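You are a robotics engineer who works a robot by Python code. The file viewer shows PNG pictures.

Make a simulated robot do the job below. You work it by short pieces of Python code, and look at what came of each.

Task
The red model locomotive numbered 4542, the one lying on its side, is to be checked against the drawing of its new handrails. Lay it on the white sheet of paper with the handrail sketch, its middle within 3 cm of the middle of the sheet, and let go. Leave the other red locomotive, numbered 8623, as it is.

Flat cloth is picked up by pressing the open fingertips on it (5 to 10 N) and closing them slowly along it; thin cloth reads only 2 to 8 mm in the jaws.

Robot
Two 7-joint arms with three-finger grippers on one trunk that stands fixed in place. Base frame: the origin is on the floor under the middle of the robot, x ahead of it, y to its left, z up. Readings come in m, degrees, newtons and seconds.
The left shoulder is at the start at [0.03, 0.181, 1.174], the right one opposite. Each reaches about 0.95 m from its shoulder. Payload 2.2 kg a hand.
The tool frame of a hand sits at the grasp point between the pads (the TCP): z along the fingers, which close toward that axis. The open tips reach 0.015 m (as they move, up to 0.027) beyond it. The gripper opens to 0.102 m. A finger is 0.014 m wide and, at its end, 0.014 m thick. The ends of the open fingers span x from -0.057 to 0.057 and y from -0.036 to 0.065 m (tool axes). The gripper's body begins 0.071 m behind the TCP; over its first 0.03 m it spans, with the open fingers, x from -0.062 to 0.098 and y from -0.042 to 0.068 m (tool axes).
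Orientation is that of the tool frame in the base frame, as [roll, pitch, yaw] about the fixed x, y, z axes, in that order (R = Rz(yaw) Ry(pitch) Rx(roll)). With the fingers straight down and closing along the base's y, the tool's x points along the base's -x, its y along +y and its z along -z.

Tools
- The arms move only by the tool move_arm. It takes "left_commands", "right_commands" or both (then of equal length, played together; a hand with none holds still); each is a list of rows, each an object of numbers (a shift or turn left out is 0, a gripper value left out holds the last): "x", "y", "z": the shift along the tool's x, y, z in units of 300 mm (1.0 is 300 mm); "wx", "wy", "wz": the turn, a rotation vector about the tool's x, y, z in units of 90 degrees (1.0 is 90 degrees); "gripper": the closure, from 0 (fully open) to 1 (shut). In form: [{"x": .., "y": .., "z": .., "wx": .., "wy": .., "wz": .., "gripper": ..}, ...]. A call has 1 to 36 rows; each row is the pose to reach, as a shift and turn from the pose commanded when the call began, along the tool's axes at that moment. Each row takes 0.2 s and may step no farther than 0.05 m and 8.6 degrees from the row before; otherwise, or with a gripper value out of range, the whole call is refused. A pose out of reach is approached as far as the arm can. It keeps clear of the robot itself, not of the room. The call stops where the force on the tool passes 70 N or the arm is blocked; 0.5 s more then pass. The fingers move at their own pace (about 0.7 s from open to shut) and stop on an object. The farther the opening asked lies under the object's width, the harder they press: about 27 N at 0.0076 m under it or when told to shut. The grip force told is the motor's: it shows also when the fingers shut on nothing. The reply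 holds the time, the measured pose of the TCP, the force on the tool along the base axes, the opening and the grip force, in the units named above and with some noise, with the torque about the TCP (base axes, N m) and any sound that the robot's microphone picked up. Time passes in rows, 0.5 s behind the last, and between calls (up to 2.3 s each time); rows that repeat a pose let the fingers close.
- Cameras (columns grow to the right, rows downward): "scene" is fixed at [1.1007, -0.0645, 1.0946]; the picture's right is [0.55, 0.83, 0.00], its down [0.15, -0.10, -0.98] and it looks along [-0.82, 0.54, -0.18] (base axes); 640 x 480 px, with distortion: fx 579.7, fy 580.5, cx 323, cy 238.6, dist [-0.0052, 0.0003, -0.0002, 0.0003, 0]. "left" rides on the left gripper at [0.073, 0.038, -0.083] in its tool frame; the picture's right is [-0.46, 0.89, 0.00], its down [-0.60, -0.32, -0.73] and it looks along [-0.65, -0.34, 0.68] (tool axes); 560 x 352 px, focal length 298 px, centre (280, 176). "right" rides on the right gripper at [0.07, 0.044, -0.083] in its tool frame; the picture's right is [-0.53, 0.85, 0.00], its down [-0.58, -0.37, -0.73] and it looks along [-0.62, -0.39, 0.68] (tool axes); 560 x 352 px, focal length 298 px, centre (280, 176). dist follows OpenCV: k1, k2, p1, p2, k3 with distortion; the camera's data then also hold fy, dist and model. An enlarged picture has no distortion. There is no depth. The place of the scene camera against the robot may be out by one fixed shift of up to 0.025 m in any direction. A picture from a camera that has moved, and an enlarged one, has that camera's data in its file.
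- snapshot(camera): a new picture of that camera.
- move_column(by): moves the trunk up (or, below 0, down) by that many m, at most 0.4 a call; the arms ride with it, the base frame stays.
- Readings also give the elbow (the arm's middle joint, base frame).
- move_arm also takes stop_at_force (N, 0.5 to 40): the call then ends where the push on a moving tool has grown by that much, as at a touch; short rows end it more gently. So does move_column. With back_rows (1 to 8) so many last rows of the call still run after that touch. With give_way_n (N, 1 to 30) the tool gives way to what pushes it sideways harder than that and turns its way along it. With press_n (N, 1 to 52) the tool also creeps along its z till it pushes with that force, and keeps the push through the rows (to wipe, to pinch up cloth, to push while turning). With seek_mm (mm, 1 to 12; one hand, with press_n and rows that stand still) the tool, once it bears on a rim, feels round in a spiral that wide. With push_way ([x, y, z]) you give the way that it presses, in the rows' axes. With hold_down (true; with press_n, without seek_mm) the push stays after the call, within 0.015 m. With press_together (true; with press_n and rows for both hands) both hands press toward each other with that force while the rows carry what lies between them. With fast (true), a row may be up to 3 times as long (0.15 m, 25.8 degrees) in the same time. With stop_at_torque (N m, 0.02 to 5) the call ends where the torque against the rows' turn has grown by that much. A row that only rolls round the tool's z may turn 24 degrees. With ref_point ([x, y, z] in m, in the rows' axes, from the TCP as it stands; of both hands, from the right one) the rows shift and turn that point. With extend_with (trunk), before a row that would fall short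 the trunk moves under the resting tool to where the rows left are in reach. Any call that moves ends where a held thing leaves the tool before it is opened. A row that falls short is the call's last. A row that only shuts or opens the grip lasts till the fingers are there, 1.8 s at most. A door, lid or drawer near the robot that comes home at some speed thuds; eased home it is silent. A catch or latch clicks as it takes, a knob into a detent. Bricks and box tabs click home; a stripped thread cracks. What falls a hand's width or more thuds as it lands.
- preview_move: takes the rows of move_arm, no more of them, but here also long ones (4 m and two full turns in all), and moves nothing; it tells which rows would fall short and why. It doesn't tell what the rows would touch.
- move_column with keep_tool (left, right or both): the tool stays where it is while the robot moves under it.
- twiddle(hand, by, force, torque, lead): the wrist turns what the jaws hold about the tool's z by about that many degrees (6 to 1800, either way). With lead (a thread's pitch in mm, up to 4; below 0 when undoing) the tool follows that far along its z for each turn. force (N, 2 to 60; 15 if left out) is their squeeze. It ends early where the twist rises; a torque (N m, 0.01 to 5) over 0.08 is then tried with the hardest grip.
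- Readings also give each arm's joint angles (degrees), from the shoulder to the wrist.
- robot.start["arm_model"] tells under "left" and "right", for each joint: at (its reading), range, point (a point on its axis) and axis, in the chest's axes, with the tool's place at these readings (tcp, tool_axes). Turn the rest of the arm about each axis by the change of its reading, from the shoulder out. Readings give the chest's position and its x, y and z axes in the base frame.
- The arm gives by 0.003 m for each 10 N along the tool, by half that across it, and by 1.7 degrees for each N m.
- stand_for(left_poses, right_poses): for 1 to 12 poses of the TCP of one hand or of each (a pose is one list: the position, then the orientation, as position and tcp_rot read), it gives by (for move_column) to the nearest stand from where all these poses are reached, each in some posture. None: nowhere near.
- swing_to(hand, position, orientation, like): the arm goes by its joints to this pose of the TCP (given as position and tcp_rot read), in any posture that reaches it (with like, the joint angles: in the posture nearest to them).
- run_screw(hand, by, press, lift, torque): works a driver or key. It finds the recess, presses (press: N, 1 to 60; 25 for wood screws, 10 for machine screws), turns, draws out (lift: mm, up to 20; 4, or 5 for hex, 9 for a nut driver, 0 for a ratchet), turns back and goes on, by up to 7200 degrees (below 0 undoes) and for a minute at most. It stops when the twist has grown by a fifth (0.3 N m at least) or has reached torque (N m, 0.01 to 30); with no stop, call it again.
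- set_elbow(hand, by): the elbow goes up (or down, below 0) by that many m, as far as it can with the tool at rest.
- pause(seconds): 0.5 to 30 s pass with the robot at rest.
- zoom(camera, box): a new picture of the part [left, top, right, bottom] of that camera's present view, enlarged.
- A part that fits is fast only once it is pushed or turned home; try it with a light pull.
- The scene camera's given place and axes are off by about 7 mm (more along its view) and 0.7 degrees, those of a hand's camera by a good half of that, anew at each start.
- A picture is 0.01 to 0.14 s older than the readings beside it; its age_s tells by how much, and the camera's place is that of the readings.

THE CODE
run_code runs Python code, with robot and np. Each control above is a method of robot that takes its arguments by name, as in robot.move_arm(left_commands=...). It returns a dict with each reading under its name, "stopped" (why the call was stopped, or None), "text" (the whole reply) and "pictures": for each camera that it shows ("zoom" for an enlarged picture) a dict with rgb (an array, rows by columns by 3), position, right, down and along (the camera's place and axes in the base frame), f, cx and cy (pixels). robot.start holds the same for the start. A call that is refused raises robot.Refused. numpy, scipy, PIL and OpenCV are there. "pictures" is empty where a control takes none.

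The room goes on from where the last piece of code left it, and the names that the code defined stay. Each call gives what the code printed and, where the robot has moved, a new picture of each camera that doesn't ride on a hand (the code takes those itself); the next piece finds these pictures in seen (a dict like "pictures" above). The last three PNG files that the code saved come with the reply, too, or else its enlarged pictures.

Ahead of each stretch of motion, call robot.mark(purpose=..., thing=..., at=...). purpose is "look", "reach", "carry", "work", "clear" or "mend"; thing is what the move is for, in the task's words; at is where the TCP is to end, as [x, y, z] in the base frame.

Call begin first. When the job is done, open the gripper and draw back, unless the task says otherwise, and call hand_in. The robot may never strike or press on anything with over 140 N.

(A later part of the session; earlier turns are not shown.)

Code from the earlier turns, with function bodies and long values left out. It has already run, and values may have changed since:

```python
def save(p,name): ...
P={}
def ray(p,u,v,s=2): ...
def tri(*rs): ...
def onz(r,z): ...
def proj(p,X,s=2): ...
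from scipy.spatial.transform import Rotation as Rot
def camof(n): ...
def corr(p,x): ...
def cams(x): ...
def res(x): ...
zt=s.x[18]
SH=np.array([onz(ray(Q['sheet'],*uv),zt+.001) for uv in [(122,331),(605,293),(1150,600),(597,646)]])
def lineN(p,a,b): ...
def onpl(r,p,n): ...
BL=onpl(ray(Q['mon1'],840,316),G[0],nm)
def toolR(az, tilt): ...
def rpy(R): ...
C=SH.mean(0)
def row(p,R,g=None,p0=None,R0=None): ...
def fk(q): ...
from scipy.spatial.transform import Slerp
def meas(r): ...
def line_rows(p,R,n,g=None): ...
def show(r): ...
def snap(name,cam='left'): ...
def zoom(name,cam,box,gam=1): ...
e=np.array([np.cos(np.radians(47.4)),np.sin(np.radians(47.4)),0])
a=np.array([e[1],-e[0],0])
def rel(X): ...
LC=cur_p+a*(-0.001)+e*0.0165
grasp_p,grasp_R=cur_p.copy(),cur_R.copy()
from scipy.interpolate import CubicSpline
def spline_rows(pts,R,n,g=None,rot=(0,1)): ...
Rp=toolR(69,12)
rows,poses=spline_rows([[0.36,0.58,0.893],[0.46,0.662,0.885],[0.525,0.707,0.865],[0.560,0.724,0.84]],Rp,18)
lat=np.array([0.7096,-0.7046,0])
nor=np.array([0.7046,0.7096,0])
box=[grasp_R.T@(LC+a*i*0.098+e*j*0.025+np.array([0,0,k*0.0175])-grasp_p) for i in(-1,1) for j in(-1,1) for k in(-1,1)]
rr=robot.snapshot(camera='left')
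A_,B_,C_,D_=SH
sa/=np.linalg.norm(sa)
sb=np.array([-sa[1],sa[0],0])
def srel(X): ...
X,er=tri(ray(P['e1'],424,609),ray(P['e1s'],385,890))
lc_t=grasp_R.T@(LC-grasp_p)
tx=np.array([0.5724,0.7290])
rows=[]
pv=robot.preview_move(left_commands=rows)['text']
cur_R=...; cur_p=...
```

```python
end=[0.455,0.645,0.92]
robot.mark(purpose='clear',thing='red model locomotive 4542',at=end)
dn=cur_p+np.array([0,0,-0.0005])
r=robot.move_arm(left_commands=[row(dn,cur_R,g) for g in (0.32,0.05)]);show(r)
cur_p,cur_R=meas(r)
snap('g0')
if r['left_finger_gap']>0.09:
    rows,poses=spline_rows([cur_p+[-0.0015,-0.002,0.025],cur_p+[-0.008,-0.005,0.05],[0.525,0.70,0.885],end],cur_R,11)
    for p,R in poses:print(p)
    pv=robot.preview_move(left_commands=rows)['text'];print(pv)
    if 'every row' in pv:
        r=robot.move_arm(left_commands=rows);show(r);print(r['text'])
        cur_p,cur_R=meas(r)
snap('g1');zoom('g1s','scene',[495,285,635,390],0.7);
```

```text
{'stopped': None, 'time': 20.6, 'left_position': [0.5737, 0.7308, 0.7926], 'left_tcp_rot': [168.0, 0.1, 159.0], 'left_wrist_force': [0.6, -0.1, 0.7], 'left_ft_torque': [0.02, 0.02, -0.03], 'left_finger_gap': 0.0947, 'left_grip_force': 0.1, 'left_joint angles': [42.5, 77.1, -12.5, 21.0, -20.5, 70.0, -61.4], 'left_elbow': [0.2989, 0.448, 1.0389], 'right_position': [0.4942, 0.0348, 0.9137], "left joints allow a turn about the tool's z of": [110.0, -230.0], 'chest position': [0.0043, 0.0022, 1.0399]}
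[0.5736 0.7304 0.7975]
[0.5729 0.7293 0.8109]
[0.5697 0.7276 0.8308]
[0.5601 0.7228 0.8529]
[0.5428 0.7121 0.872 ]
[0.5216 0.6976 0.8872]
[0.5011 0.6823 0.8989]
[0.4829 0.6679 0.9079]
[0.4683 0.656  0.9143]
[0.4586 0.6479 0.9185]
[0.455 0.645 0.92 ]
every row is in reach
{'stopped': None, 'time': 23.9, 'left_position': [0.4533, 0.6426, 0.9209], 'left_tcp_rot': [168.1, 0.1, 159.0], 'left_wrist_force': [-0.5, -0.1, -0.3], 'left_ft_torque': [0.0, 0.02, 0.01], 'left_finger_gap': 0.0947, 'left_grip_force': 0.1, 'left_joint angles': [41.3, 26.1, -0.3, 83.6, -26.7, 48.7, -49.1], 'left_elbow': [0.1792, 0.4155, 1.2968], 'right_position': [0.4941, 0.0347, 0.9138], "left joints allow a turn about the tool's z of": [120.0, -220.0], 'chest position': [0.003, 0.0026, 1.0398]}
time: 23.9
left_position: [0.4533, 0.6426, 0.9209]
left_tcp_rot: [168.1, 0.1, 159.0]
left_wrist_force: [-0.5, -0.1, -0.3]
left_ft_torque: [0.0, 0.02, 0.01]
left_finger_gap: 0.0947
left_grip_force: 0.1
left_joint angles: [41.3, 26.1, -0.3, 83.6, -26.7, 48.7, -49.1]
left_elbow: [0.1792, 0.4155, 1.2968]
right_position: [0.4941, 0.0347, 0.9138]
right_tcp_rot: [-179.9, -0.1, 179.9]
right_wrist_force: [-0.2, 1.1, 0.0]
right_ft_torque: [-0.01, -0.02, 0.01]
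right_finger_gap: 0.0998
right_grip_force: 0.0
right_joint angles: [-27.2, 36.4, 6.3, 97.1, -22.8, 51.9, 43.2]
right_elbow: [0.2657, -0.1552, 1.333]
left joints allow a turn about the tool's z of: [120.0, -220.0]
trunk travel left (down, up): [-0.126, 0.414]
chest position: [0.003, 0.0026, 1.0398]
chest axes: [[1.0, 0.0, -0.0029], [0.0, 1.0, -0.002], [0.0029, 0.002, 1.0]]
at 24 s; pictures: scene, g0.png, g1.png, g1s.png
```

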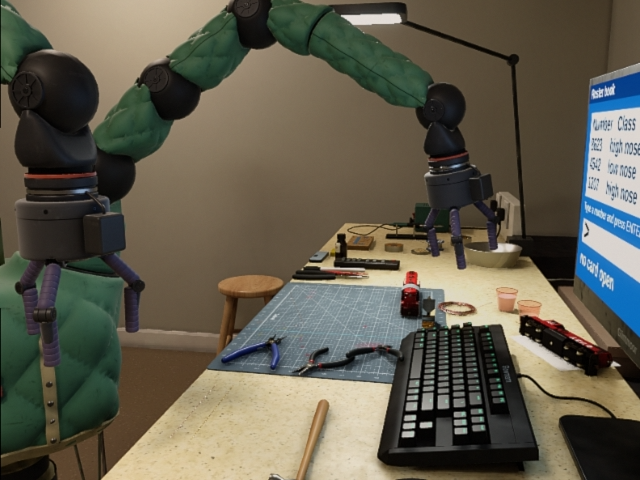

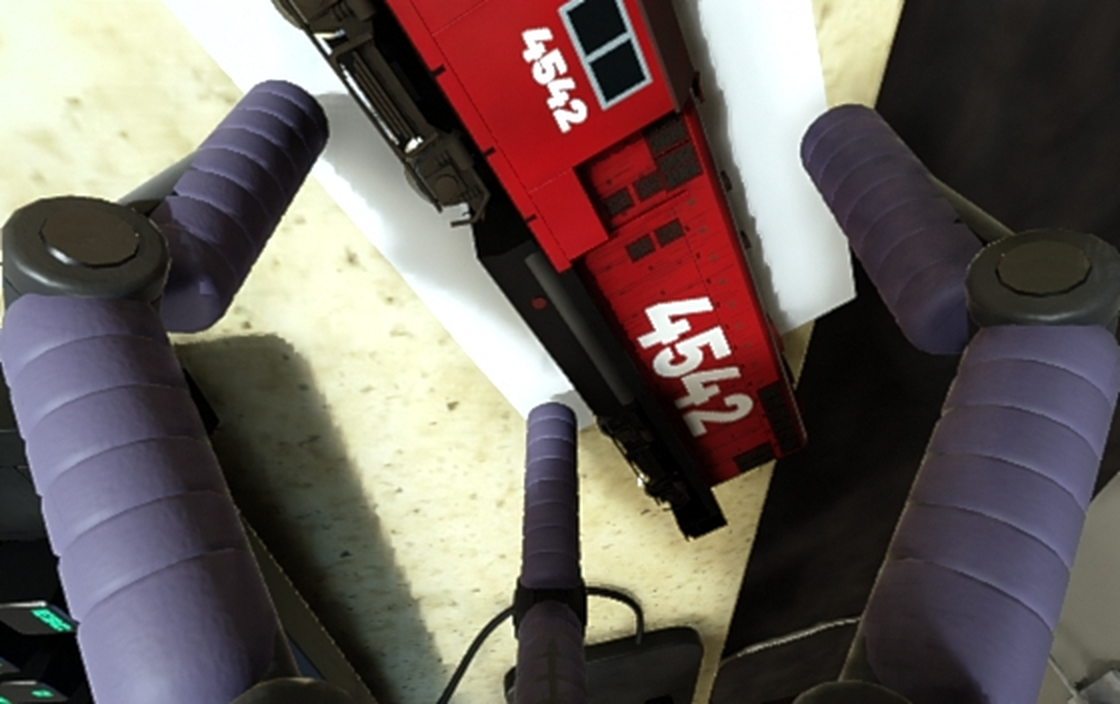

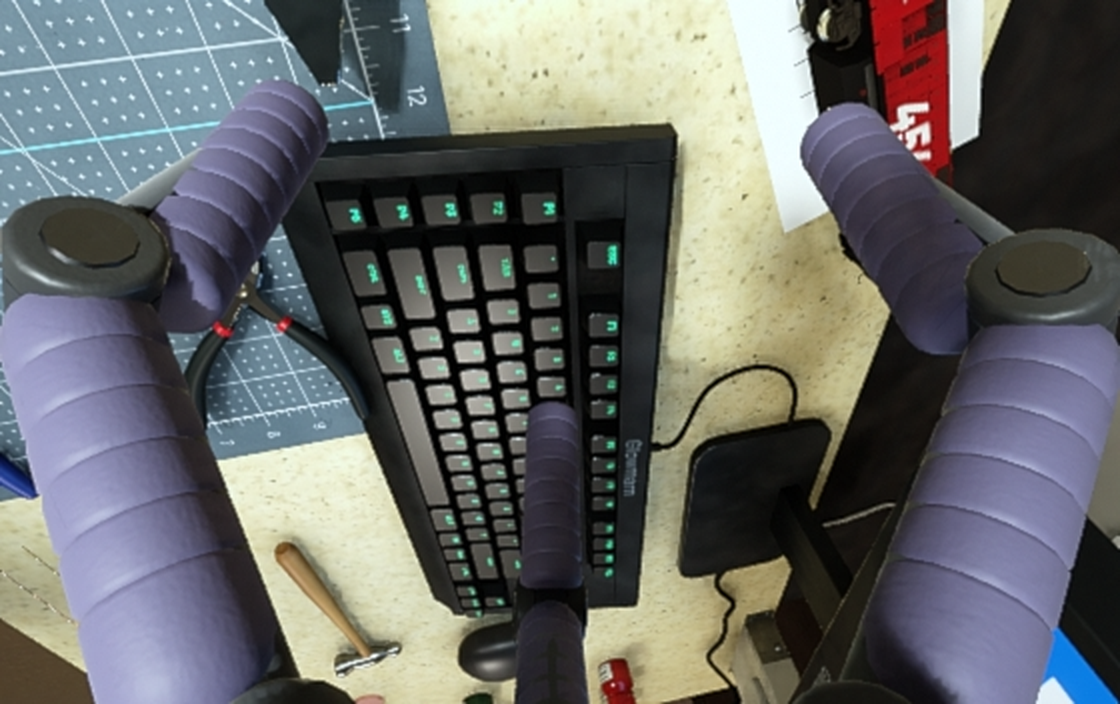

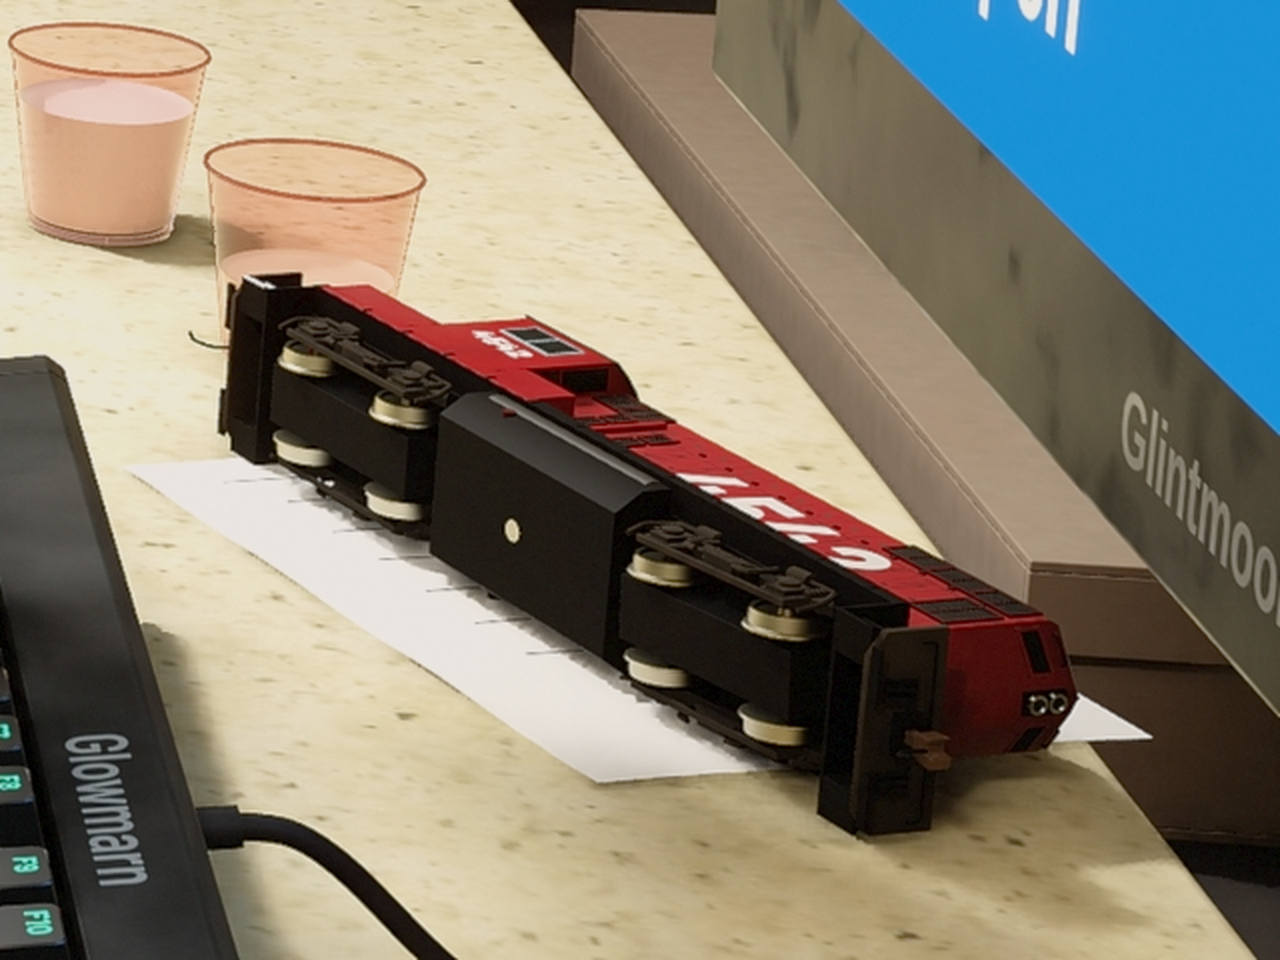

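```python
g=P['g1s']
print('sheet corners',[srel(onz(ray(g,*uv),zt+.001)) for uv in [(124,468),(1151,737),(597,783)]])
n_=srel(onz(ray(g,862,836),zt));f_=srel(onz(ray(g,244,276),zt+.035))
mid=(n_+f_)/2+np.array([0,0.022,0]);print(n_,f_,mid,np.linalg.norm(mid[:2]))
print('tank screw',srel(onz(ray(g,512,531),zt+.0175)))
```

```text
sheet corners [array([-0.0752, -0.0506,  0.7597]), array([0.0768, 0.05  , 0.7597]), array([ 0.0752, -0.0501,  0.7597])]
[ 0.1003 -0.0201  0.7587] [-0.0816 -0.0243  0.7937] [ 0.0093 -0.0002  0.7762] 0.00933270532565498
tank screw [ 0.0092 -0.0245  0.7762]
at 24 s; pictures: none, as the robot has not moved
```

Request:
hand_in()

```text
Handed in.
```

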